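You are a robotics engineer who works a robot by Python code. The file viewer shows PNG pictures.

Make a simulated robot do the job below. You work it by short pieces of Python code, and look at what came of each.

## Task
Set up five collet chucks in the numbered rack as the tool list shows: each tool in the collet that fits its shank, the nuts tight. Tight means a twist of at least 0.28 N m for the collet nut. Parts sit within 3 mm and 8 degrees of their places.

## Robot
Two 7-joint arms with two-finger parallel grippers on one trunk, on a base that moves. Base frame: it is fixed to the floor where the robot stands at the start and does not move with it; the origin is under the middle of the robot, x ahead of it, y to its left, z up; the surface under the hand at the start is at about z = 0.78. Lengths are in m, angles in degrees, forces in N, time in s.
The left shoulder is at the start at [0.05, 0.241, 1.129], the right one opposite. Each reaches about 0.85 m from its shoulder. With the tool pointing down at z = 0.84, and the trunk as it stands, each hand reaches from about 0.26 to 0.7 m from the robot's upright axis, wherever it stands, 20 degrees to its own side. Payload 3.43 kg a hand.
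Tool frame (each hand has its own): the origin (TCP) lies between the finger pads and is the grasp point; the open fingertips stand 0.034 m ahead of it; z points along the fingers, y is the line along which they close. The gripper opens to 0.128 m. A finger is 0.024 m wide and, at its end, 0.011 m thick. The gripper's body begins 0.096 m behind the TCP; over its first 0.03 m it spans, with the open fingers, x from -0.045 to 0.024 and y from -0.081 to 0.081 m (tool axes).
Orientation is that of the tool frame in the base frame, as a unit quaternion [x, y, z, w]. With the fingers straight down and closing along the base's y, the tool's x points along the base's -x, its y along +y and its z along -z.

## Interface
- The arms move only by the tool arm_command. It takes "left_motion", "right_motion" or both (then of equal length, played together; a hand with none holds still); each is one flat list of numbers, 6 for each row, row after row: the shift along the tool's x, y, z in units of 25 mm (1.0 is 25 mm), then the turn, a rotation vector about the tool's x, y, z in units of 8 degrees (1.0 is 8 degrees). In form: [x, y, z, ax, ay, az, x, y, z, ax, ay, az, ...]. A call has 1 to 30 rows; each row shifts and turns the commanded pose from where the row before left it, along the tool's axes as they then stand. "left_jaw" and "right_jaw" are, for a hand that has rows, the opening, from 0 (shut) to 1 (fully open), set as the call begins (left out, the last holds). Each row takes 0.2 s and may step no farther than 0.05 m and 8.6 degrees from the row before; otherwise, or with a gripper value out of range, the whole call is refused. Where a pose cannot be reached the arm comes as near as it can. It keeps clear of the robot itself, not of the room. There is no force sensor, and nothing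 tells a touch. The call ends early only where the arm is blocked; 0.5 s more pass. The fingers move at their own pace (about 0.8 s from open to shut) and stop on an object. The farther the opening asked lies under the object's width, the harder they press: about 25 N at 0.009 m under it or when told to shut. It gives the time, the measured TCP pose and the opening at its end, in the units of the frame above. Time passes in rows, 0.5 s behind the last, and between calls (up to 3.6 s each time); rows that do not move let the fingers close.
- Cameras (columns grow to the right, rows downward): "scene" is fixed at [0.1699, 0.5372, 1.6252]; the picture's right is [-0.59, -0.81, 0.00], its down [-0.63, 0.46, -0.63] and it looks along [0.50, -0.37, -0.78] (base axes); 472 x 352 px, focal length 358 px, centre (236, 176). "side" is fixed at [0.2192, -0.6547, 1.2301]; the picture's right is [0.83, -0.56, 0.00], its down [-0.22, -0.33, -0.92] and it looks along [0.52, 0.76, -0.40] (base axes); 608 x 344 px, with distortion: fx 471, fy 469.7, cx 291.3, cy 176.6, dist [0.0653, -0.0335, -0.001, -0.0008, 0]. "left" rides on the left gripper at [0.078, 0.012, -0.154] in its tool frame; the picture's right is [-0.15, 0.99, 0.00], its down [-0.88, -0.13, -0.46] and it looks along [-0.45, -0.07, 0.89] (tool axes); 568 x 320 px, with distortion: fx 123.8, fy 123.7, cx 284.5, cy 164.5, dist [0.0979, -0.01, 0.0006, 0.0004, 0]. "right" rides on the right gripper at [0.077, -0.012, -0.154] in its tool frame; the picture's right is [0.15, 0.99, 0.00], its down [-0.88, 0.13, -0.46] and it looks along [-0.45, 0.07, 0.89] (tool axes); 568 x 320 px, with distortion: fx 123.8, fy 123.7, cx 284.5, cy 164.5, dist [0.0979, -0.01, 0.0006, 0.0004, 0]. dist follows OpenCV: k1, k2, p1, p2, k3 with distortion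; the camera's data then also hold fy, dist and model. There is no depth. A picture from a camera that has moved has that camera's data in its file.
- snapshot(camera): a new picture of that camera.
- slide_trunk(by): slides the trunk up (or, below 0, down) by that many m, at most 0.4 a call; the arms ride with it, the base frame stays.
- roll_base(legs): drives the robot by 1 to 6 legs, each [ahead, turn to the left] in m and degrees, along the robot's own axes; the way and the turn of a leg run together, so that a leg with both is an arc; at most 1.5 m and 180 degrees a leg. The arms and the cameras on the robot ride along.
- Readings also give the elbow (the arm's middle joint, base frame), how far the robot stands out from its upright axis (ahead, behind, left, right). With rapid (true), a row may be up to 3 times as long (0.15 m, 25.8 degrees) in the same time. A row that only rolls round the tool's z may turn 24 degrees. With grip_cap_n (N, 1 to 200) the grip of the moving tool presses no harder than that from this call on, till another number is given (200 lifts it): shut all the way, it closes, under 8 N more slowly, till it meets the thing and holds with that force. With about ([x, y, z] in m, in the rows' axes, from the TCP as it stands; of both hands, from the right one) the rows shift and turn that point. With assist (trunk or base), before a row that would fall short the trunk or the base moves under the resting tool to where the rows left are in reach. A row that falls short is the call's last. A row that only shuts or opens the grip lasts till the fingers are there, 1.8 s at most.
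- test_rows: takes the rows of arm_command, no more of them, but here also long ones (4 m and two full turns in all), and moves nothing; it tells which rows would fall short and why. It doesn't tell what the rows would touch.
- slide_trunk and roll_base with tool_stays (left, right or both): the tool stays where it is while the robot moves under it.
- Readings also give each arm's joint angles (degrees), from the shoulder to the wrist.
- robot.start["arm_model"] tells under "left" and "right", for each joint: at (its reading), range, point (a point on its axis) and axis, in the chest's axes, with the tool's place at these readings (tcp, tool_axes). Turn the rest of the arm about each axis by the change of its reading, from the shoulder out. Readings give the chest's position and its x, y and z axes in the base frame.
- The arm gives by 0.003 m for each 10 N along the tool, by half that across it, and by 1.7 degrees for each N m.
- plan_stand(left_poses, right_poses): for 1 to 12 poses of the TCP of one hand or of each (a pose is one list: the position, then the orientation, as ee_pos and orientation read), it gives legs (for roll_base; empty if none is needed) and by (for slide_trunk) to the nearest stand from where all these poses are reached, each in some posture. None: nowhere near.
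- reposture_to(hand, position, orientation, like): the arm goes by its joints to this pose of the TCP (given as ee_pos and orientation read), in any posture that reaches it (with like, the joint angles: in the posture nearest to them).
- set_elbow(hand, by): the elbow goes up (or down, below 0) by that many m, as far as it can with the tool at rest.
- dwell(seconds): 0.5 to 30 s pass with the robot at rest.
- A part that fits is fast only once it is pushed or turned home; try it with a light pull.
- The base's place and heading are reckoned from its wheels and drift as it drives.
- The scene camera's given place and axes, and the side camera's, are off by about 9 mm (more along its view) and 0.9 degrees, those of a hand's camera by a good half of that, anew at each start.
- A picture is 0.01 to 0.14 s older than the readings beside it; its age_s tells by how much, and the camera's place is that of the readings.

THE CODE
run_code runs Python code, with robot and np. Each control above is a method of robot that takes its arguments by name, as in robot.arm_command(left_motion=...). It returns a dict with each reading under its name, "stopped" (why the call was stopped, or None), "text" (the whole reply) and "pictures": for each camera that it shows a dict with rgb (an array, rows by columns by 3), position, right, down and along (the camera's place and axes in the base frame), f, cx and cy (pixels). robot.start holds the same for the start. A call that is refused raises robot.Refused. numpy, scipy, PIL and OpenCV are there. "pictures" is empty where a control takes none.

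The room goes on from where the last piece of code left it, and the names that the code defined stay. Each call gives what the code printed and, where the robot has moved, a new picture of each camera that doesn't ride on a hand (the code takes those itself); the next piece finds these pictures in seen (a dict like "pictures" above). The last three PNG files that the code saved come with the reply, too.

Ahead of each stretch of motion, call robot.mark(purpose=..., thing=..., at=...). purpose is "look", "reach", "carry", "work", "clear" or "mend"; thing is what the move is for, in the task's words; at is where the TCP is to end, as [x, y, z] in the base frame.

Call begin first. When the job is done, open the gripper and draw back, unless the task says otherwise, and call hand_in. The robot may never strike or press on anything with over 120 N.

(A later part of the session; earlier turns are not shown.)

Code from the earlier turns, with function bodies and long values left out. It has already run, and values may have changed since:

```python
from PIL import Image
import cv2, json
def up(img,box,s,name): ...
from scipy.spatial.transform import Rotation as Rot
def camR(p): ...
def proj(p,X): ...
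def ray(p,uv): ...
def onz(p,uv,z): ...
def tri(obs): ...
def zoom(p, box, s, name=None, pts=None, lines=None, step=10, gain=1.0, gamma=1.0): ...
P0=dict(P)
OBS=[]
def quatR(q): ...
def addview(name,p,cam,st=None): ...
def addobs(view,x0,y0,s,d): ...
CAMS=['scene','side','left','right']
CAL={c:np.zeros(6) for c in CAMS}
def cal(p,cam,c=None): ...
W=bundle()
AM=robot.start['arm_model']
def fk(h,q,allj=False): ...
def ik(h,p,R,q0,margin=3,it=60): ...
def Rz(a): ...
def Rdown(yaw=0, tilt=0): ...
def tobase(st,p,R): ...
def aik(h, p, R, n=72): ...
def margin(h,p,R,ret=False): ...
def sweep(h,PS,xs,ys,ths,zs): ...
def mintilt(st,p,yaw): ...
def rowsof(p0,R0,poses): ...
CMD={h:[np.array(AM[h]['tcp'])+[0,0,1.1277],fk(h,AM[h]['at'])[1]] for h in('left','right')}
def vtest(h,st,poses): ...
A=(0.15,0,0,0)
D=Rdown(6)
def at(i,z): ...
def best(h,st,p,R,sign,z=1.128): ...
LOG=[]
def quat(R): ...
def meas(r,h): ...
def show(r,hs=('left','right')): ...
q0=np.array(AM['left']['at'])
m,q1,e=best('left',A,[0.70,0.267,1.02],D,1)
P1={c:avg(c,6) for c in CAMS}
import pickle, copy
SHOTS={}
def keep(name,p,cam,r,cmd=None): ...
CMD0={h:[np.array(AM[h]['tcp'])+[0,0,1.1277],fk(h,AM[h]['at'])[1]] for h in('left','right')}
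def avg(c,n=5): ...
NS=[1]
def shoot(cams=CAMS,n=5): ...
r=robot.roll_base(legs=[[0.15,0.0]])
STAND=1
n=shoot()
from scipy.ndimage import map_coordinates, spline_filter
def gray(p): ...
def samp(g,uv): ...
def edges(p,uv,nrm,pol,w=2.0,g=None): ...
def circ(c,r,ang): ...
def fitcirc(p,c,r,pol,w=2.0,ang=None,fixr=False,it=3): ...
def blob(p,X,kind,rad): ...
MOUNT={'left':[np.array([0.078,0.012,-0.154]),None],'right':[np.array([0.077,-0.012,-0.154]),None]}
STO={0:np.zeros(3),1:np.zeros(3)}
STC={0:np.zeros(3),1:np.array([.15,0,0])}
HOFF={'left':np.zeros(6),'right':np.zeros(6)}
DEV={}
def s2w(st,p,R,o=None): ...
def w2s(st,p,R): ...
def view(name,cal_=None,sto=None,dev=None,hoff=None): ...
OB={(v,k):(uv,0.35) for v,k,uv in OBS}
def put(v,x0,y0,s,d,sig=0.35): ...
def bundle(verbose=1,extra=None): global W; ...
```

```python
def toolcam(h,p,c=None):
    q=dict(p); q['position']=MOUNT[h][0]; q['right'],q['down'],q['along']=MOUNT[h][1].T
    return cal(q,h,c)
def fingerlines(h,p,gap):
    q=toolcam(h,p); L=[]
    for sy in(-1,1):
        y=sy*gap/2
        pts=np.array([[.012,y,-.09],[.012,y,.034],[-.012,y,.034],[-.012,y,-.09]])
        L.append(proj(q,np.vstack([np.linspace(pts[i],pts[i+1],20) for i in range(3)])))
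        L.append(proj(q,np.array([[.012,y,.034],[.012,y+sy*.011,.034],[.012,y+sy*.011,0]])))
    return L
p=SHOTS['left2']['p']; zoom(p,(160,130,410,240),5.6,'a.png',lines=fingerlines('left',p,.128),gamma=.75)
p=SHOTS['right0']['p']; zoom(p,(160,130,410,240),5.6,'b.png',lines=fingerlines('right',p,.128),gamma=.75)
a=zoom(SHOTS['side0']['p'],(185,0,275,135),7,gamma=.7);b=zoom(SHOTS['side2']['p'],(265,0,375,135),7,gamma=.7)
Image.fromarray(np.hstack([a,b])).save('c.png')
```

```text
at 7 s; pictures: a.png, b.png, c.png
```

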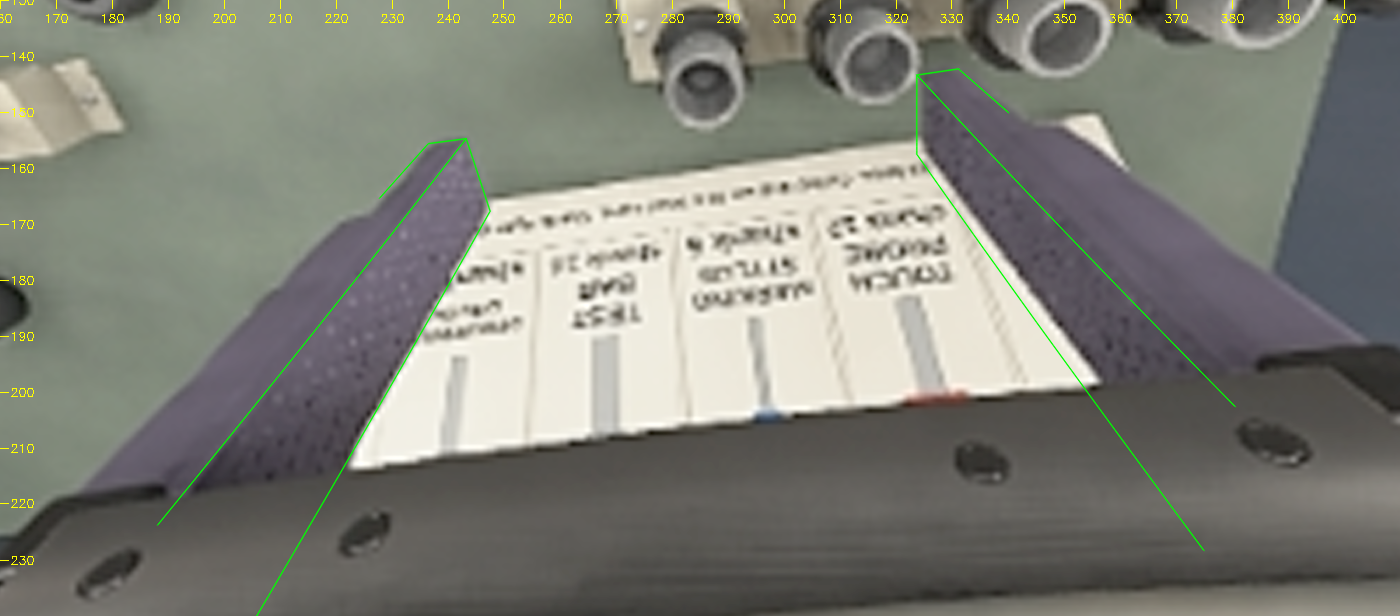

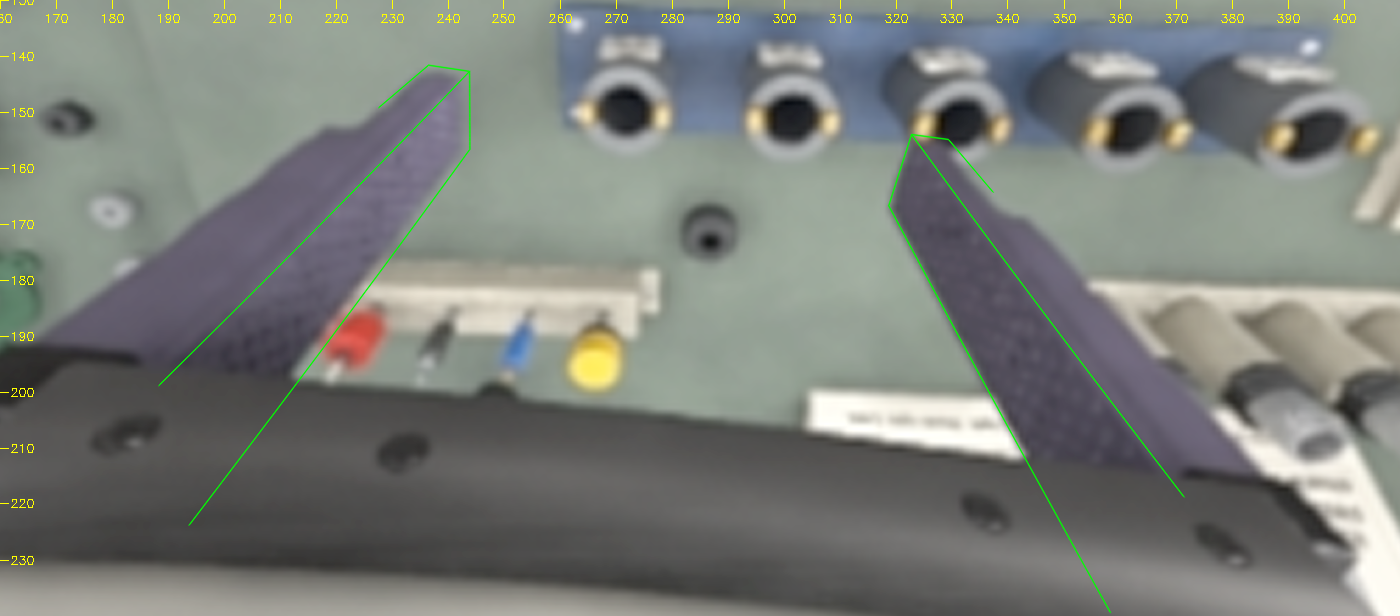

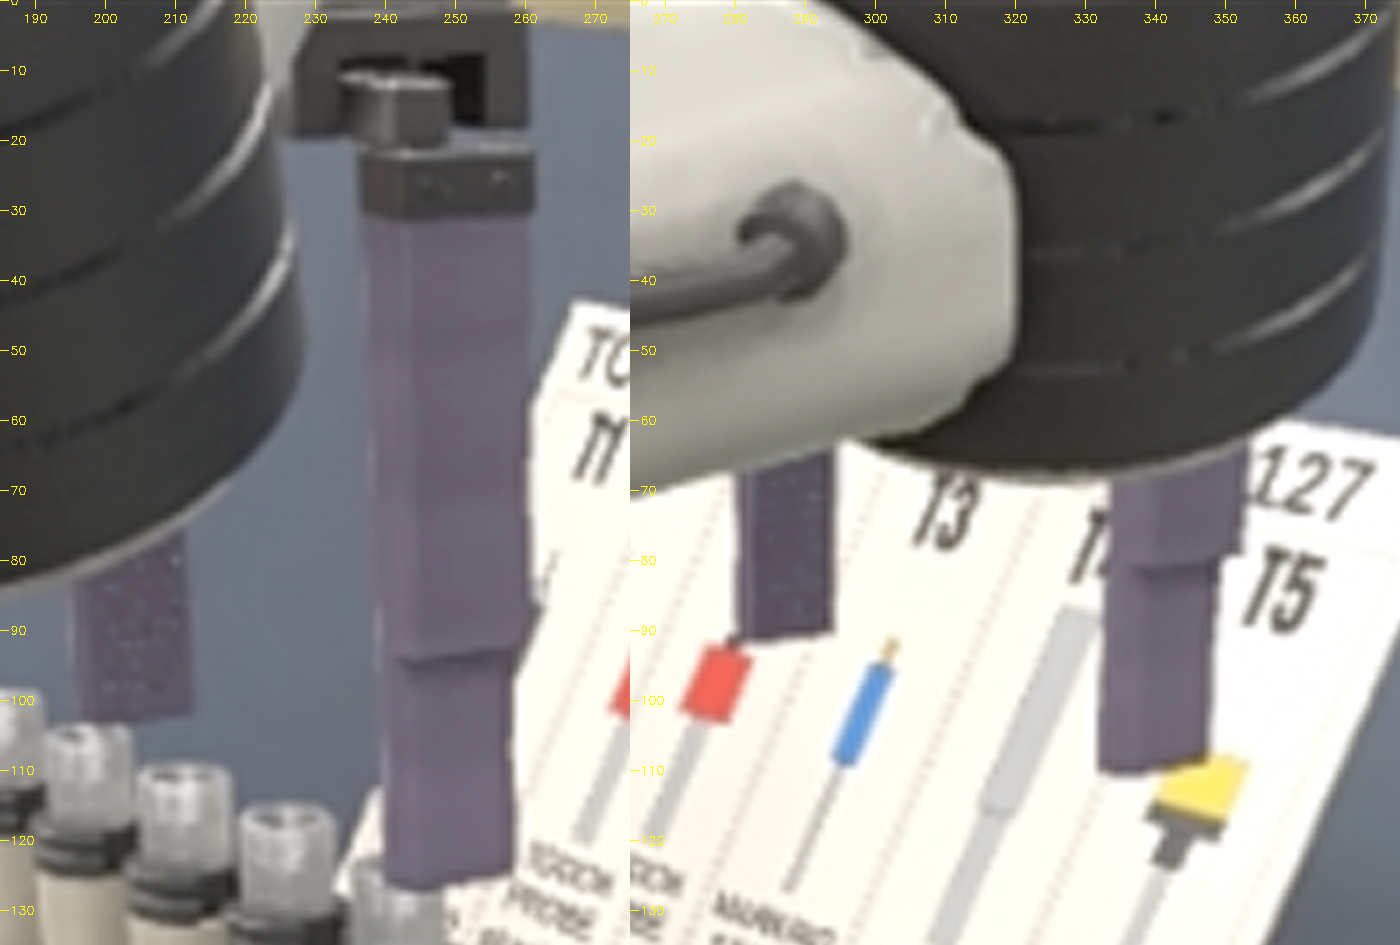

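```python
FE=[]  # finger edge constraints: shot, hand, fn(shape)->tool pts, uv, n, sigma
SHP=np.zeros(3)
def fpts(kind,sy,gap,shp,zr=(-.03,.028),n=14):
    w=.012+shp[0]; y=sy*(gap/2+shp[1]); zt=.034+shp[2]; o=np.ones(n)
    if kind=='far': return np.c_[-w*o,y*o,np.linspace(*zr,n)]
    if kind=='near': return np.c_[w*o,y*o,np.linspace(*zr,n)]
    if kind=='tip': return np.c_[np.linspace(-.008,.008,n),y*o,zt*o]
    if kind=='tipn': return np.c_[w*o,y+sy*np.linspace(.002,.006,n),zt*o]
def fproj(shot,h,T,c,sto=None,hoff=None):
    s=SHOTS[shot]
    if s['cam']==h: return proj(toolcam(h,s['p'],c),T)
    d=HOFF[h] if hoff is None else hoff; tp,tR=s['cmd'][h]
    tp,tR=s2w(s['stand'],tp+d[:3],Rot.from_rotvec(d[3:]).as_matrix()@tR,sto)
    return proj(cal(s['p'],s['cam'],c),tp+T@tR.T)
def addfe(shot,h,kind,sy,gap,zr=(-.03,.028),sig=0.5,w=2.0):
    s=SHOTS[shot]; uv=fproj(shot,h,fpts(kind,sy,gap,SHP,zr),CAL[s['cam']]); tg=np.gradient(uv,axis=0); n=np.c_[tg[:,1],-tg[:,0]]; n/=np.linalg.norm(n,axis=1)[:,None]
    e,m=edges(s['p'],uv,n,0,w); ok=(m>8)&(np.abs(e-np.median(e[m>8]))<0.5)
    print(shot,kind,sy,ok.sum(),np.round(e[ok].mean(),2),np.round(e[ok].std(),2))
    if ok.sum()>5: FE.append((shot,h,kind,sy,gap,zr,ok,uv+e[:,None]*n,n,sig))
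for sh,h in(('left0','left'),('left1','left'),('left2','left'),('right0','right'),('right2','right')):
    for sy in(-1,1):
        for k in('far','tip','tipn'): addfe(sh,h,k,sy,.128,sig=0.8 if k=='far' else 1.3)
addfe('side2','right','far',1,.128,(0,.03));addfe('side2','right','tip',1,.128)
addfe('side0','right','far',1,.128,(0.005,.03));addfe('side0','right','tip',1,.128)
import inspect
def bundle(verbose=1,extra=None):
    global W,SHP
    cnt={}
    for v,k in OB: cnt.setdefault(k,[]).append(v)
    names=sorted(k for k in cnt if len(cnt[k])>1); idx={n:i for i,n in enumerate(names)}
    vs=sorted({v for v,k in OB if k in idx}); hv=[v for v in vs if SHOTS[v]['cam'] in MOUNT]; sts=[s for s in STO if s>0]
    VV={v:view(v) for v in vs}
    X0=np.array([W[n] if n in W else tri([(VV[v],OB[(v,n)][0]) for v in cnt[n]])[0] for n in names])
    byv={v:([idx[k] for vv,k in OB if vv==v and k in idx],np.array([OB[(vv,k)][0] for vv,k in OB if vv==v and k in idx]),np.array([OB[(vv,k)][1] for vv,k in OB if vv==v and k in idx])) for v in vs}
    n1=24;n2=n1+3*len(sts);n3=n2+12;n4=n3+6*len(hv)+3
    x=np.r_[np.concatenate([CAL[c] for c in CAMS]),np.concatenate([STO[s] for s in sts]),HOFF['left'],HOFF['right'],np.concatenate([DEV.get(v,np.zeros(6)) for v in hv]),SHP,X0.ravel()]
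    sig=np.r_[np.concatenate([(1 if c in('scene','side') else .6)*np.array([.005,.005,.008,.009,.009,.009]) for c in CAMS]),np.tile([.01,.01,.03],len(sts)),np.tile([.0005]*3+[.001]*3,2),np.concatenate([SHOTS[v].get('sig',1)*np.array([.0004]*3+[.0012]*3) for v in hv]),[.0004,.0005,.0005]]
    def ids(v):
        h=SHOTS[v]['cam']; i=list(range(6*CAMS.index(h),6*CAMS.index(h)+6))
        if h in MOUNT:
            j=n2+6*(h=='right'); i+=list(range(j,j+6)); j=n3+6*hv.index(v); i+=list(range(j,j+6))
            st=SHOTS[v]['stand']
            if st>0: j=n1+3*sts.index(st); i+=list(range(j,j+3))
        return i
    def mk(v,y): return view(v,y[:6]) if len(y)==6 else view(v,y[:6],y[18:21] if len(y)>18 else None,y[12:18],y[6:12])
    for it in range(8):
        Hh=np.zeros((len(x),len(x))); g=np.zeros(len(x)); Hh[:n4,:n4]+=np.diag(1/sig**2); g[:n4]+=x[:n4]/sig**2; RES={}
        X=x[n4:].reshape(-1,3)
        for v in vs:
            pi,uv,sg=byv[v]; I=ids(v); y=x[I]; V=mk(v,y); u0=proj(V,X[pi]); res=u0-uv; RES[v]=res
            J=np.zeros((len(pi),2,len(x)))
            for a,i in enumerate(I):
                yy=y.copy();yy[a]+=1e-6; J[:,:,i]=(proj(mk(v,yy),X[pi])-u0)/1e-6
            for a in range(3):
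                d=(proj(V,X[pi]+1e-6*np.eye(3)[a])-u0)/1e-6
                J[np.arange(len(pi)),:,n4+3*np.array(pi)+a]=d
            w=1/sg/np.sqrt(1+(np.linalg.norm(res,axis=1)/sg/2)**2)
            J=(J*w[:,None,None]).reshape(-1,len(x)); Hh+=J.T@J; g+=J.T@(res*w[:,None]).ravel()
        FR=[]
        for shot,h,kind,sy,gap,zr,ok,uvm,nn,sg in FE:
            s=SHOTS[shot]; j=6*CAMS.index(s['cam']); I=list(range(j,j+6))+list(range(n4-3,n4))
            if s['cam']!=h:
                j=n2+6*(h=='right'); I+=list(range(j,j+6))
                if s['stand']>0: j=n1+3*sts.index(s['stand']); I+=list(range(j,j+3))
            fe=lambda y:((fproj(shot,h,fpts(kind,sy,gap,y[6:9],zr),y[:6],y[15:18] if len(y)>15 else None,y[9:15] if len(y)>9 else None)-uvm)*nn).sum(1)[ok]/sg
            y=x[I]; e0=fe(y); J=np.stack([(fe(y+1e-6*np.eye(len(y))[a])-e0)/1e-6 for a in range(len(y))],1); w=1/(1+(e0.mean()*sg/.4)**2)
            Hh[np.ix_(I,I)]+=w*J.T@J; g[I]+=w*J.T@e0; FR.append(round(e0.mean()*sg,2))
        if extra:
            fe=lambda z: extra({n:z[3*i:3*i+3] for n,i in idx.items()}); z=x[n4:]; e0=fe(z); E=np.eye(len(z))
            J=np.stack([(fe(z+1e-6*E[i])-e0)/1e-6 for i in range(len(z))],1); Hh[n4:,n4:]+=J.T@J; g[n4:]+=J.T@e0
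        Hh[n4:,n4:]+=np.eye(len(x)-n4)*100
        dx=-np.linalg.solve(Hh,g); x+=dx
        if np.abs(dx).max()<5e-6: break
    for i,c in enumerate(CAMS): CAL[c]=x[6*i:6*i+6]
    for i,s in enumerate(sts): STO[s]=x[n1+3*i:n1+3*i+3]
    HOFF['left']=x[n2:n2+6];HOFF['right']=x[n2+6:n3]; SHP=x[n4-3:n4]
    for i,v in enumerate(hv): DEV[v]=x[n3+6*i:n3+6*i+6]
    X=x[n4:].reshape(-1,3); W.update({n:X[i].copy() for n,i in idx.items()}); sd_=np.sqrt(np.diag(np.linalg.inv(Hh)))
    f6=lambda c:(np.round(c[:3]*1000,1),np.round(np.degrees(c[3:]),2))
    if verbose:
        for i,c in enumerate(CAMS): print(c,*f6(CAL[c]),'+-',*f6(sd_[6*i:6*i+6]))
        for s in sts: print('stand',s,STO[s][:2]*1000,np.degrees(STO[s][2]))
        print('hoff',*f6(HOFF['left']),*f6(HOFF['right']),'shape',SHP*1000,'fing',np.array(FR))
        for v in sorted(vs,key=lambda v:int(''.join(c for c in v if c.isdigit())))[-(99 if verbose>1 else 8):]: 
            bad=[(names[i],np.round(r_,1).tolist()) for i,r_,s_ in zip(byv[v][0],RES[v],byv[v][2]) if np.linalg.norm(r_)>3*s_]
            print(v,len(RES[v]),'rms %.2f'%np.sqrt((RES[v]**2).mean()),*(f6(DEV[v]) if v in hv else ''),bad)
    if verbose>1:
        for n,i in idx.items(): print(n,W[n],np.round(sd_[n4+3*i:n4+3*i+3]*1000,1),len(cnt[n]))
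def rackprior(X):
    r=[]
    for L in (['P%d'%i for i in range(1,6)],['K%dp'%i for i in range(1,6)],['K%dm'%i for i in range(1,6)],['b%d'%i for i in range(1,6)]):
        Q=np.array([X[k] for k in L]); r+=list(np.diff(Q,2,axis=0).ravel()/.00005)+[(Q[0,2]-Q[4,2])/.00005]
    for i in (1,5): r+=list(((X['K%dp'%i]+X['K%dm'%i])/2-X['P%d'%i])[:2]/.0001)
    r+=[(X['K1p'][2]-X['K1m'][2])/.00005]
    for L in(['H%d'%i for i in range(1,6)],['NA','NB','NC','ND','NE'],['Cb','Cg','Cr','Cw','Cy'],['sFL','sFR','sNL','sNR']):
        r+=list(np.diff([X[k][2] for k in L])/.0002)
    return np.array(r)
bundle(1,rackprior)
for v in ['scene0','scene1','side0','left0','left1','left2','right0','right2']:
    V=view(v)
    for k in ['P%d'%i for i in range(1,6)]:
        u=proj(V,W[k])
        if 10<u[0]<V['rgb'].shape[1]-10 and 10<u[1]<V['rgb'].shape[0]-10:
            c,r_,q=fitcirc(V,W[k],.016,1); print(v,k,np.round((c-W[k])[:2]*1000,1),round(r_*1000,1),round(q,2),end=' | ')
    print()
```

```text
left0 far -1 9 0.06 0.2
left0 tip -1 11 -0.11 0.19
left0 tipn -1 14 -0.34 0.1
left0 far 1 10 -1.69 0.19
left0 tip 1 14 -0.96 0.04
left0 tipn 1 14 0.21 0.14
left1 far -1 14 0.13 0.09
left1 tip -1 14 0.02 0.14
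left1 tipn -1 14 -0.23 0.12
left1 far 1 5 -0.42 0.14
left1 tip 1 14 -0.93 0.03
left1 tipn 1 14 0.25 0.13
left2 far -1 13 0.21 0.2
left2 tip -1 8 0.02 0.25
left2 tipn -1 14 -0.24 0.08
left2 far 1 10 -1.67 0.14
left2 tip 1 14 -0.94 0.03
left2 tipn 1 9 0.28 0.08
right0 far -1 14 1.13 0.15
right0 tip -1 13 1.47 0.14
right0 tipn -1 14 1.15 0.03
right0 far 1 14 0.15 0.05
right0 tip 1 14 0.0 0.09
right0 tipn 1 14 -0.32 0.11
right2 far -1 12 1.17 0.15
right2 tip -1 14 1.42 0.03
right2 tipn -1 9 1.09 0.04
right2 far 1 14 0.08 0.15
right2 tip 1 14 -0.02 0.11
right2 tipn 1 14 -0.4 0.09
side2 far 1 14 0.43 0.04
side2 tip 1 14 -0.11 0.12
side0 far 1 14 0.77 0.11
side0 tip 1 14 -0.28 0.19
scene [-0.4 -3.  -0.7] [-0.17  0.56  0.84] +- [2.4 2.2 2.1] [0.12 0.14 0.1 ]
side [ 4.4  1.3 -1.2] [-0.05 -0.33 -0.75] +- [1.5 1.1 2.3] [0.08 0.1  0.08]
left [-0.3 -1.   1.8] [0.06 0.2  0.14] +- [0.4 0.5 0.9] [0.13 0.11 0.09]
right [ 3.1 -2.2 -2. ] [-0.15  0.29  0.06] +- [0.4 0.6 0.9] [0.12 0.11 0.1 ]
stand 1 [-1.2185  0.4509] -0.10595345027269454
hoff [-0.3  0.1 -0.1] [ 0. -0. -0.] [ 0.2 -0.1  0.1] [ 0.   -0.01  0.  ] shape [-0.2388  0.5735 -0.0136] fing [ 0.1   0.01  0.19  0.18 -0.12  0.17  0.03 -0.13  0.09 -0.15  0.13 -0.05 -0.12  0.1   0.18 -0.14  0.1  -0.03 -0.01 -0.42  0.02 -0.02 -0.14 -0.04  0.04 -0.35
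  0.08  0.   -0.06 -0.01 -0.06 -0.05  0.06]
left0 16 rms 0.18 [0.3 0.2 0.1] [ 0.03 -0.05  0.06] []
right0 28 rms 0.18 [-0.3 -0.1 -0.1] [0.01 0.03 0.01] []
scene0 37 rms 0.21 []
side0 45 rms 0.20 []
left1 21 rms 0.18 [-0.3 -0.1  0. ] [-0.01  0.02 -0.03] []
scene1 11 rms 0.11 []
left2 13 rms 0.18 [-0.2 -0.  -0.2] [-0.02  0.03 -0.03] []
right2 27 rms 0.27 [0.1 0.1 0.1] [-0.01 -0.04  0.01] [('NC', [0.1, 1.3])]
scene0 P1 [0.1 0.4] 16.2 0.77 | scene0 P2 [-0.5 -0. ] 16.0 0.7 | scene0 P3 [1.7 0.1] 14.5 0.5 | scene0 P4 [-0.1  1.2] 15.4 0.28 | scene0 P5 [-5.9  9.2] 18.9 0.43 | 
scene1 P1 [-3.   1.5] 19.3 0.42 | scene1 P2 [-1.2  2. ] 13.8 0.42 | scene1 P3 [0.  1.5] 16.6 0.73 | scene1 P4 [-0.3 -0.4] 16.2 0.6 | scene1 P5 [-0.5  1.4] 16.4 0.75 | 
side0 P1 [-0.9 -0.7] 15.8 0.58 | side0 P2 [-0.4 -0.6] 16.1 0.55 | side0 P3 [-0.3 -1.5] 15.8 0.73 | side0 P4 [-0.6 -0.5] 15.2 0.68 | side0 P5 [-0.5  0.6] 15.4 0.63 | 
left0 P1 [ 0.1 -0.3] 16.1 0.9 | left0 P2 [ 0.3 -0.6] 16.2 0.9 | left0 P3 [ 0.1 -0. ] 16.7 0.68 | left0 P4 [ 7.5 -2.4] 17.4 0.32 | left0 P5 [-6.5  0.9] 13.4 0.3 | 
left1 P1 [ 0.1 -0.2] 16.9 0.83 | left1 P2 [ 0.2 -0.3] 16.9 0.8 | left1 P3 [ 0.5 -0.1] 16.8 0.67 | left1 P4 [0.1 1.1] 16.5 0.7 | left1 P5 [0.4 1.2] 16.4 0.68 | 
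left2 P1 [-0.7 -0.1] 17.3 0.68 | left2 P2 [0.  0.2] 16.2 0.9 | left2 P3 [-0.2  0.4] 16.3 0.72 | left2 P4 [-0.6  0.5] 16.3 0.6 | left2 P5 [-0.4  0.4] 16.0 0.67 | 
right0 P1 [ 0.5 -1.7] 15.7 0.7 | right0 P2 [-0.1 -0.6] 15.7 0.75 | right0 P3 [-0.2 -0.1] 15.5 0.75 | right0 P4 [ 0.8 -0.3] 15.8 0.9 | right0 P5 [ 0.3 -0.3] 15.6 0.8 | 
right2 P1 [ 0.3 -1. ] 16.7 0.63 | right2 P2 [ 0.2 -1. ] 16.2 0.58 | right2 P3 [ 0.3 -0.7] 16.3 0.72 | right2 P4 [ 0.3 -0.9] 16.2 0.9 | right2 P5 [-0.  -0.7] 16.2 0.83 |
at 7 s; pictures: none, as the robot has not moved
```

```python
def ortho(V,c,half=0.035,n=280,gamma=0.55,rings=(),spokes=()):
    # picture up = +x, left = +y
    t=np.linspace(half,-half,n); X,Y=np.meshgrid(t,t,indexing='ij')
    uv=proj(V,np.stack([c[0]+X,c[1]+Y,np.full_like(X,c[2])],-1)).astype(np.float32)
    im=cv2.remap(V['rgb'],uv[...,0],uv[...,1],cv2.INTER_CUBIC); im=np.ascontiguousarray(np.clip(255*(im/255.)**gamma,0,255).astype(np.uint8))
    s=(n-1)/2/half; m=(n-1)/2
    for r in rings: cv2.circle(im,(int(m*16),int(m*16)),int(r*s*16),(0,255,0),1,cv2.LINE_AA,4)
    for a in spokes:
        a=np.radians(a); cv2.line(im,(int(m-.012*s*np.sin(a)),int(m-.012*s*np.cos(a))),(int(m-.03*s*np.sin(a)),int(m-.03*s*np.cos(a))),(255,0,255),1,cv2.LINE_AA)
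    return im
def sheet(rows,name):
    w=max(sum(i.shape[1] for i in r) for r in rows); out=[]
    for r in rows:
        h=max(i.shape[0] for i in r); a=np.hstack([np.pad(i,((0,h-i.shape[0]),(0,0),(0,0))) for i in r]); out.append(np.pad(a,((0,0),(0,w-a.shape[1]),(0,0))))
    Image.fromarray(np.vstack(out)).save(name)
for k in W: 
    if k[0] in 'HPC': print(k,W[k])
sheet([[ortho(view(v),np.r_[W['H%d'%i][:2],0.876]) for i in range(1,6)] for v in('left2','scene0','right2')],'a.png')
V=view('side2'); L=[]
for z in np.arange(.78,.92,.01):
    L.append(proj(V,np.r_[W['H5'][:2],z]+np.outer([.024,.03],V['right'])))
zoom(V,(170,90,270,185),13,'b.png',lines=L,gamma=.6)
zoom(view('left2'),(265,105,430,160),9,'c.png',gamma=.5)
```

```text
Cb [0.5761 0.485  0.8163]
Cg [0.4854 0.4321 0.8164]
Cr [0.5123 0.4789 0.8164]
Cw [0.4489 0.4731 0.8164]
Cy [0.5482 0.4384 0.8163]
H1 [0.6811 0.5397 0.9087]
H2 [0.6883 0.4727 0.9087]
H3 [0.695  0.4054 0.9087]
H4 [0.702  0.3372 0.9086]
P1 [0.5276 0.2779 0.8603]
P2 [0.5371 0.1833 0.8603]
P3 [0.5466 0.0886 0.8603]
P4 [ 0.5562 -0.0061  0.8603]
P5 [ 0.5657 -0.1008  0.8604]
H5 [0.7088 0.2699 0.9086]
at 7 s; pictures: a.png, b.png, c.png
```

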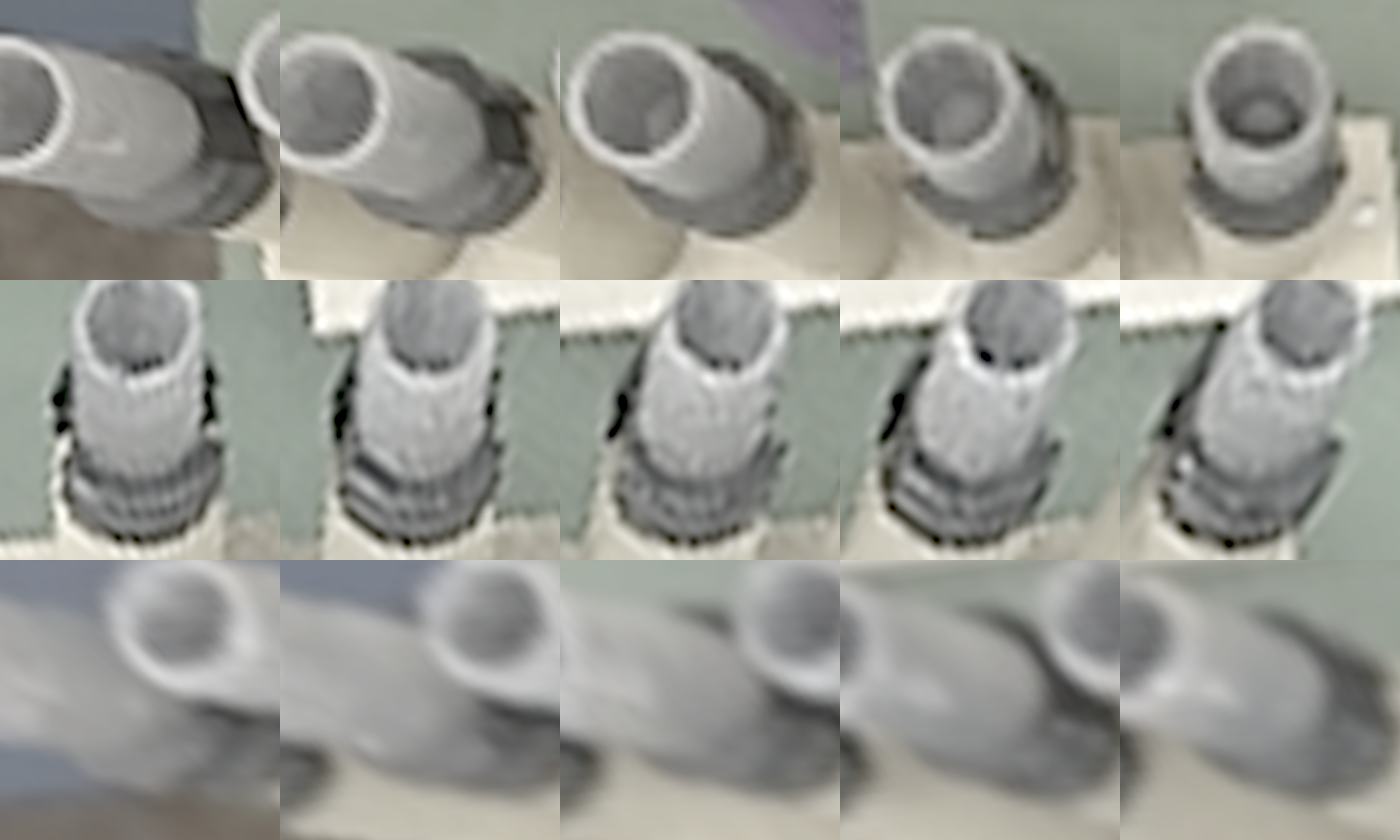

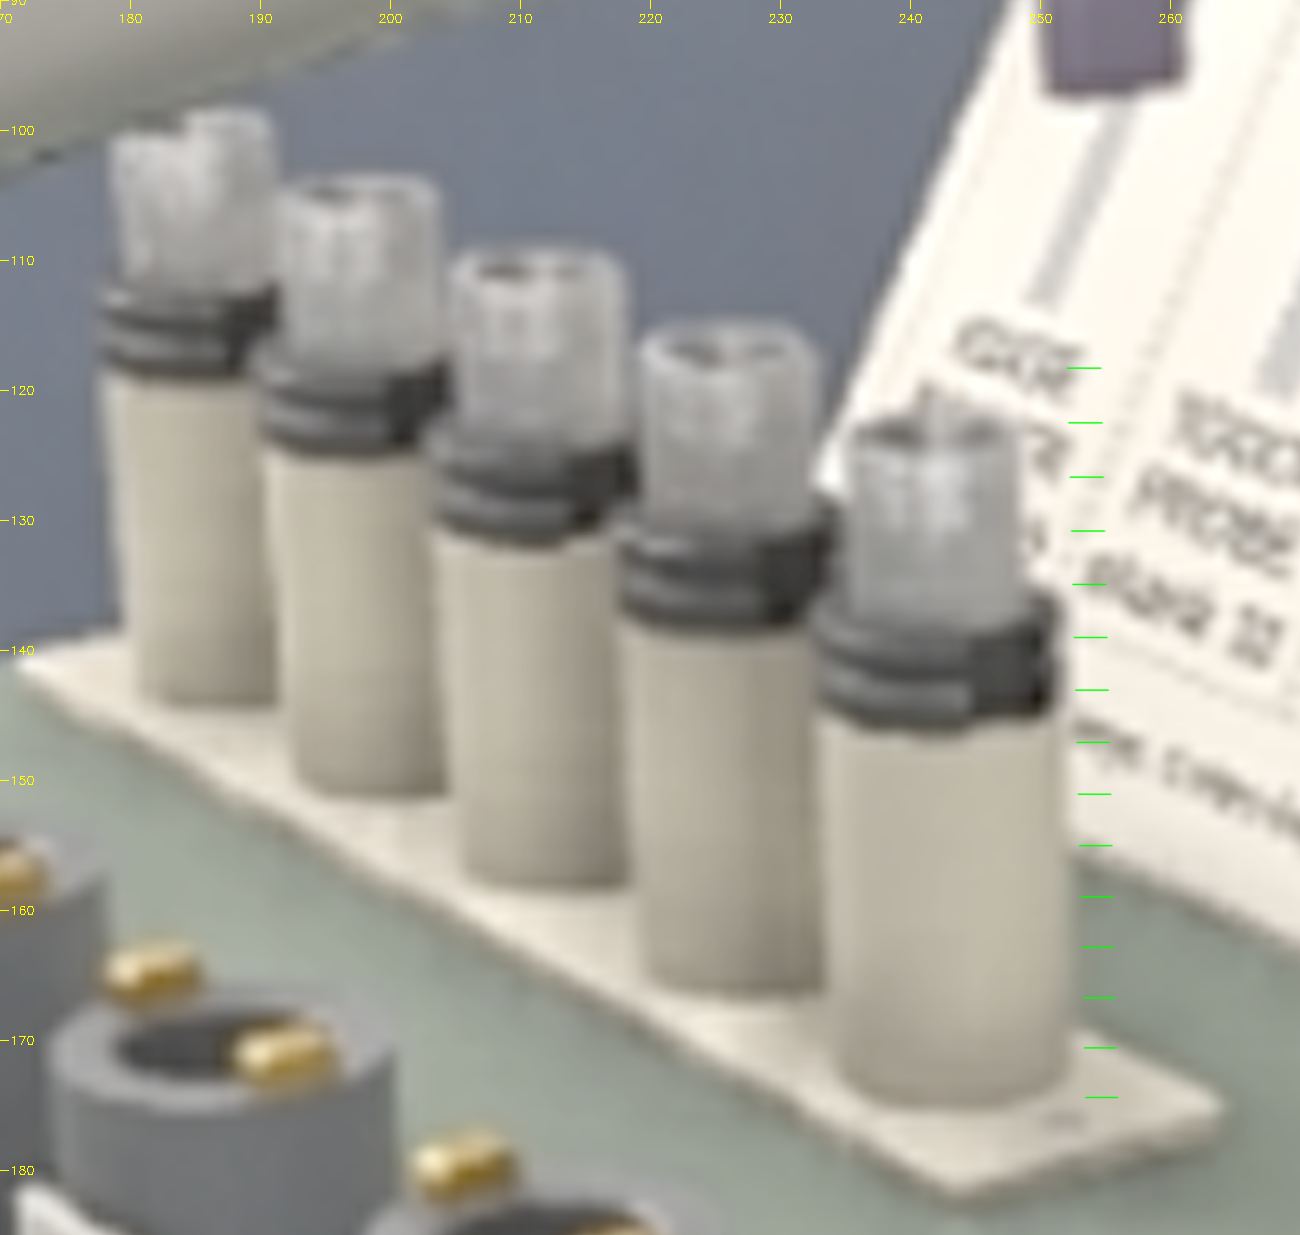

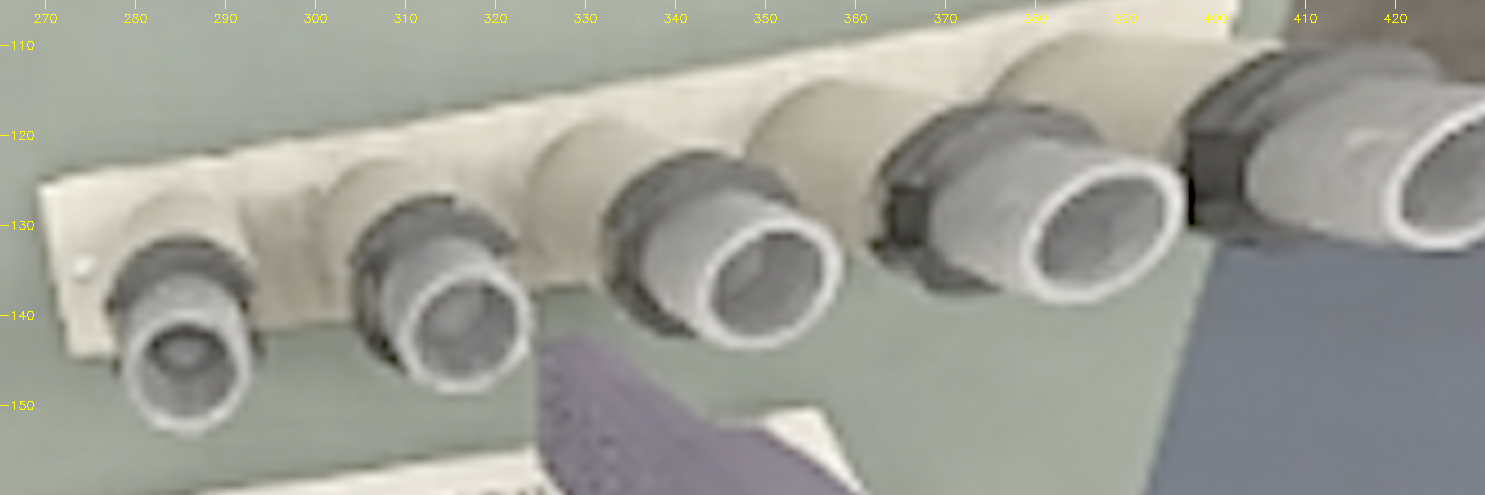

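```python
def unwrap(V,c,r,z0,z1,a0,a1,sa=4,sz=4000,gamma=.5):
    a=np.radians(np.arange(a0,a1,1/sa)); z=np.arange(z1,z0,-1/sz); A_,Z=np.meshgrid(a,z)
    uv=proj(V,np.stack([c[0]+r*np.cos(A_),c[1]+r*np.sin(A_),Z],-1)).astype(np.float32)
    im=cv2.remap(V['rgb'],uv[...,0],uv[...,1],cv2.INTER_CUBIC); im=np.ascontiguousarray(np.clip(255*(im/255.)**gamma*1.2,0,255).astype(np.uint8))
    for t in range(int(np.ceil(a0/10))*10,a1,10):
        x=int((t-a0)*sa); cv2.line(im,(x,0),(x,8),(255,0,0),1)
        if t%20==0: cv2.putText(im,str(t),(x-12,20),0,.4,(255,0,0),1)
    return im
sheet([[unwrap(view(v),W['H%d'%i],.0218,.85,.885,a0,a1) for v,a0,a1 in(('side2',200,320),('left2',220,330),('left1',200,310))] for i in range(1,6)],'a.png')
sheet([[unwrap(view(v),W['H%d'%i],.0218,.85,.885,a0,a1) for v,a0,a1 in(('scene0',80,260),('right2',200,320))] for i in range(1,6)],'b.png')
```

```text
at 7 s; pictures: a.png, b.png
```

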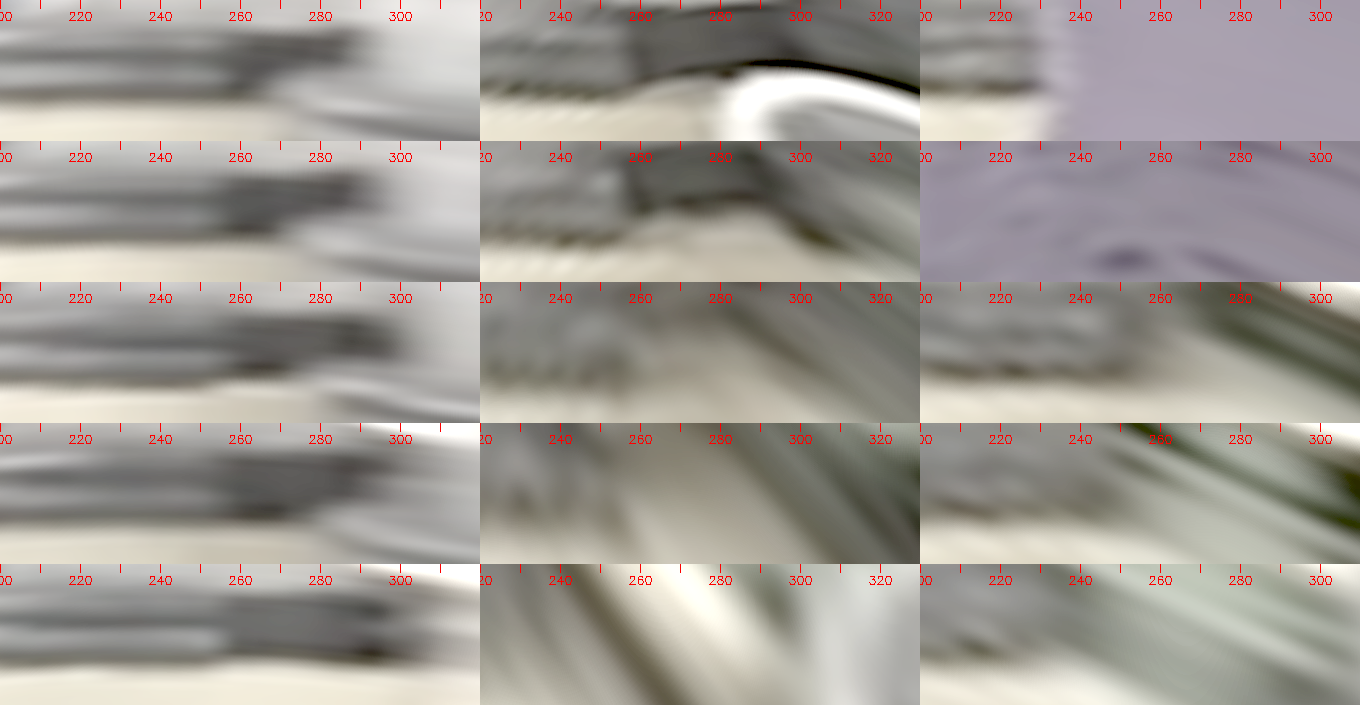

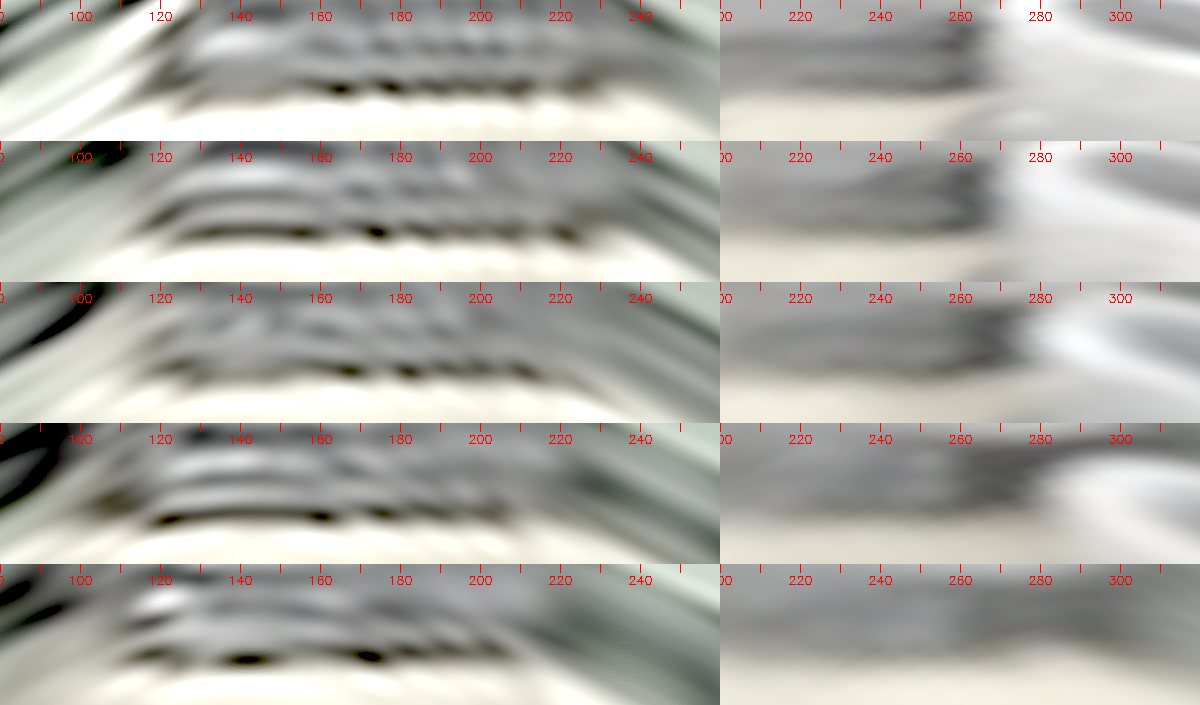

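```python
from scipy.spatial.transform import Slerp
YAW=5.75; D=Rdown(YAW)
def geom(h,wps,start=None):
    # wps: (p,R,speed,corner radius) in world; returns fine samples in stand frame
    p0,R0=CMD[h] if start is None else start
    Pp=[np.array(p0,float)];Rs=[R0];V=[None];Cr=[0]
    for w in wps:
        p,R=w2s(STAND,w[0],w[1]); Pp.append(p);Rs.append(R);V.append(w[2] if len(w)>2 else .2);Cr.append(w[3] if len(w)>3 else .03)
    n=len(Pp); sl=Slerp(np.arange(n),Rot.from_matrix(Rs)); Pp=np.array(Pp)
    Ls=np.linalg.norm(np.diff(Pp,axis=0),axis=1)+1e-9; u=np.linspace(0,n-1,200*(n-1)+1)
    lin=lambda u:np.stack([np.interp(u,np.arange(n),Pp[:,k]) for k in range(3)],-1)
    X=lin(u); sp=np.array([V[min(int(x)+1,n-1)] for x in u])
    for i in range(1,n-1):
        a=min(Cr[i]/Ls[i-1],.5);b=min(Cr[i]/Ls[i],.5)
        if Cr[i]<=0: continue
        m=(u>=i-a)&(u<=i+b); t=np.where(u[m]<i,.5*(u[m]-i+a)/a,.5+.5*(u[m]-i)/b)[:,None]
        X[m]=(1-t)**2*lin(i-a)+2*t*(1-t)*Pp[i]+t**2*lin(i+b)
    return X,sl(u),sp
def timing(X,Rr,sp,acc=.45,wmax=40):
    ds=np.linalg.norm(np.diff(X,axis=0),axis=1); da=np.degrees((Rr[:-1].inv()*Rr[1:]).magnitude())
    dl=np.maximum(ds,da/wmax*.22)+1e-9; vm=np.minimum(np.where(ds>1e-9,sp[:-1]*dl/(ds+1e-12),.22),.22)
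    v=np.r_[0,np.minimum(vm[:-1],vm[1:]),0]
    for i in range(len(dl)): v[i+1]=min(v[i+1],np.sqrt(v[i]**2+2*acc*dl[i]))
    for i in range(len(dl))[::-1]: v[i]=min(v[i],np.sqrt(v[i+1]**2+2*acc*dl[i]))
    return np.r_[0,np.cumsum(2*dl/(v[:-1]+v[1:]+1e-9))]
def plan(h,wps,n=None):
    X,Rr,sp=geom(h,wps); t=timing(X,Rr,sp); n=n or max(1,int(np.ceil(t[-1]/.2)))
    tt=np.linspace(0,t[-1],n+1)[1:]; k=np.interp(tt,t,np.arange(len(t))); sl=Slerp(np.arange(len(t)),Rr)
    return list(zip(np.stack([np.interp(tt,t,X[:,j]) for j in range(3)],1),sl(k).as_matrix()))
def run(PL,jaw={},test=True,quiet=False,**kw):
    n=len(next(iter(PL.values()))); r=None
    for a in range(0,n,30):
        args={h+'_motion':rowsof(*CMD[h],PL[h][a:a+30]) for h in PL}
        if test:
            t=robot.test_rows(**args)['text']
            if 'every row' not in t: raise RuntimeError(t)
        if a==0:
            for h,g in jaw.items(): args[h+'_jaw']=float(np.clip(g/.128,0,1))
        r=robot.arm_command(**args,**kw)
        for h in PL: CMD[h]=[np.array(x) for x in PL[h][a:a+30][-1]]
        if quiet: LOG.append(r)
        else: show(r,list(PL))
        r['cmd']=copy.deepcopy(CMD)
        if r['stopped']: raise RuntimeError(r['stopped'])
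    return r
def go(left=None,right=None,lj=None,rj=None,**kw):
    Wp={h:w for h,w in(('left',left),('right',right)) if w}
    n=max(len(plan(h,w)) for h,w in Wp.items())
    return run({h:plan(h,w,n) for h,w in Wp.items()},{h:g for h,g in(('left',lj),('right',rj)) if g is not None},**kw)
def grip(h,gap,**kw): return run({h:[tuple(CMD[h])]},{h:gap},test=False,**kw)
def cur(h): return s2w(STAND,*CMD[h])
def xyz(k,z): return np.r_[(W[k] if isinstance(k,str) else k)[:2],z]
def mark(purpose,thing,at): robot.mark(purpose=purpose,thing=thing,at=[round(float(x),4) for x in at])
HX=np.array([W['H%d'%i] for i in range(1,6)])
mark('reach','collet chuck for T5',xyz('H5',.916))
r=go(left=[(xyz('H5',.965),D,.15,.02),(xyz('H5',.916),D,.08)],right=[([0.68,-0.33,1.10],Rdown(-15),.2)],lj=.05)
n=shoot()
V=view('left%d'%n); zoom(V,(220,90,400,220),7,'a.png',lines=[proj(V,circ(W['H%d'%i],.016,np.linspace(0,6.3,40))) for i in (3,4,5)]+fingerlines('left',V,.05),gamma=.8)
```

```text
left pos [0.7107 0.2692 0.9169] dp mm [ 1.2 -1.3  0.9] drot [-0.23 -0.01 -0.01] gap 0.0502 q [109.4, 36.2, -119.0, 74.1, -69.8, 78.4, -142.2]
right pos [ 0.6816 -0.3297  1.102 ] dp mm [-0.2 -0.2  2. ] drot [0.24 0.08 0.19] gap 0.1283 q [117.9, 42.0, -98.1, 66.4, -74.9, 108.0, -140.0]
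t 8.8 stopped None base [0.1495, -0.002, -0.3] chest [0.1507, 0.0015, 1.1287]
["left joints allow a turn about the tool's z of: [30.0, -320.0]", "right joints allow a turn about the tool's z of: [320.0, -30.0]"]
shot 3
at 9 s; pictures: scene, side, a.png
```

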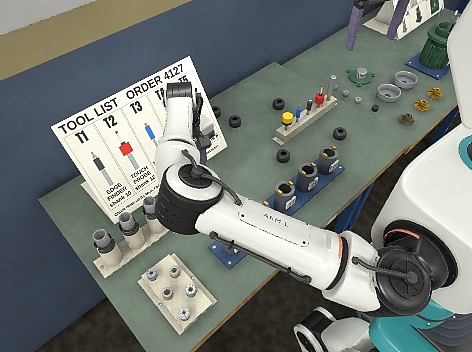

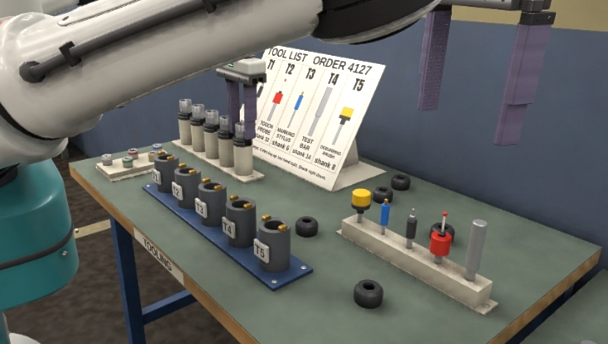

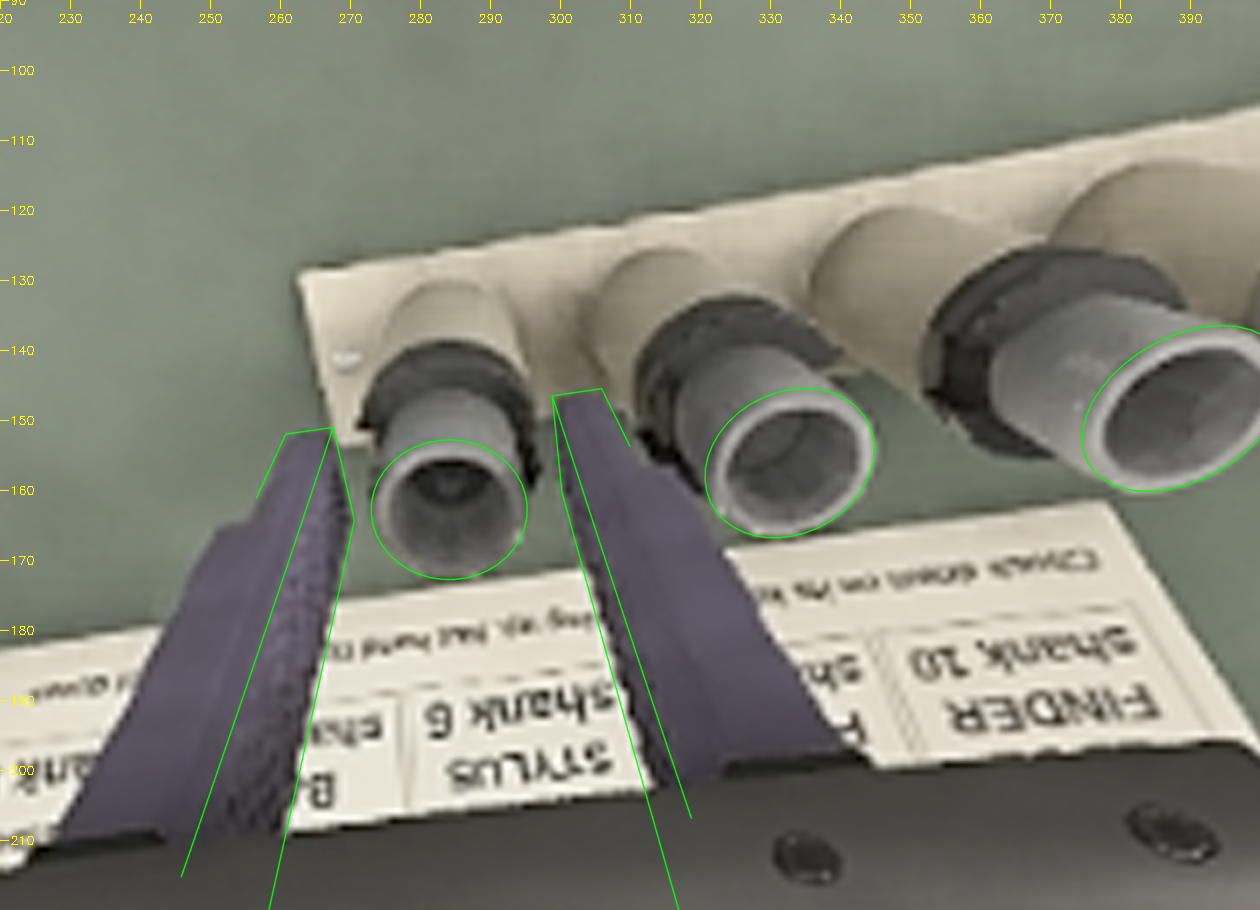

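```python
mark('carry','collet chuck for T5',xyz('P5',1.0))
grip('left',0.0)
r=go(left=[(xyz('H5',1.012),D,.12,.02),(xyz('P5',1.004),D,.22)])
n=shoot()
V=view('left%d'%n); a=zoom(V,(235,90,335,200),8,lines=[proj(V,circ(W['P5'],.016,np.linspace(0,6.3,40)))],gamma=.8)
V=view('side%d'%n); b=zoom(V,(235,80,315,240),5.5,lines=[proj(V,np.array([xyz('P5',.86),xyz('P5',1.0)]))],gamma=.8)
sheet([[a,b]],'a.png')
```

```text
left pos [0.7107 0.2692 0.9171] dp mm [ 1.2 -1.3  1.1] drot [-0.23 -0.01 -0.01] gap 0.0315 q [109.4, 36.2, -119.0, 74.1, -69.8, 78.4, -142.3]
t 9.7 stopped None base [0.1495, -0.002, -0.3] chest [0.1507, 0.0015, 1.1287]
["left joints allow a turn about the tool's z of: [30.0, -320.0]"]
left pos [ 0.5667 -0.1012  1.0047] dp mm [-0.4 -0.8  0.7] drot [-0.23 -0.01 -0.01] gap 0.0315 q [119.7, -7.4, -106.3, 73.7, -55.6, 81.0, -100.1]
t 13.3 stopped None base [0.1495, -0.002, -0.3] chest [0.1503, 0.0001, 1.1284]
["left joints allow a turn about the tool's z of: [70.0, -110.0]"]
shot 4
at 13 s; pictures: scene, side, a.png
```

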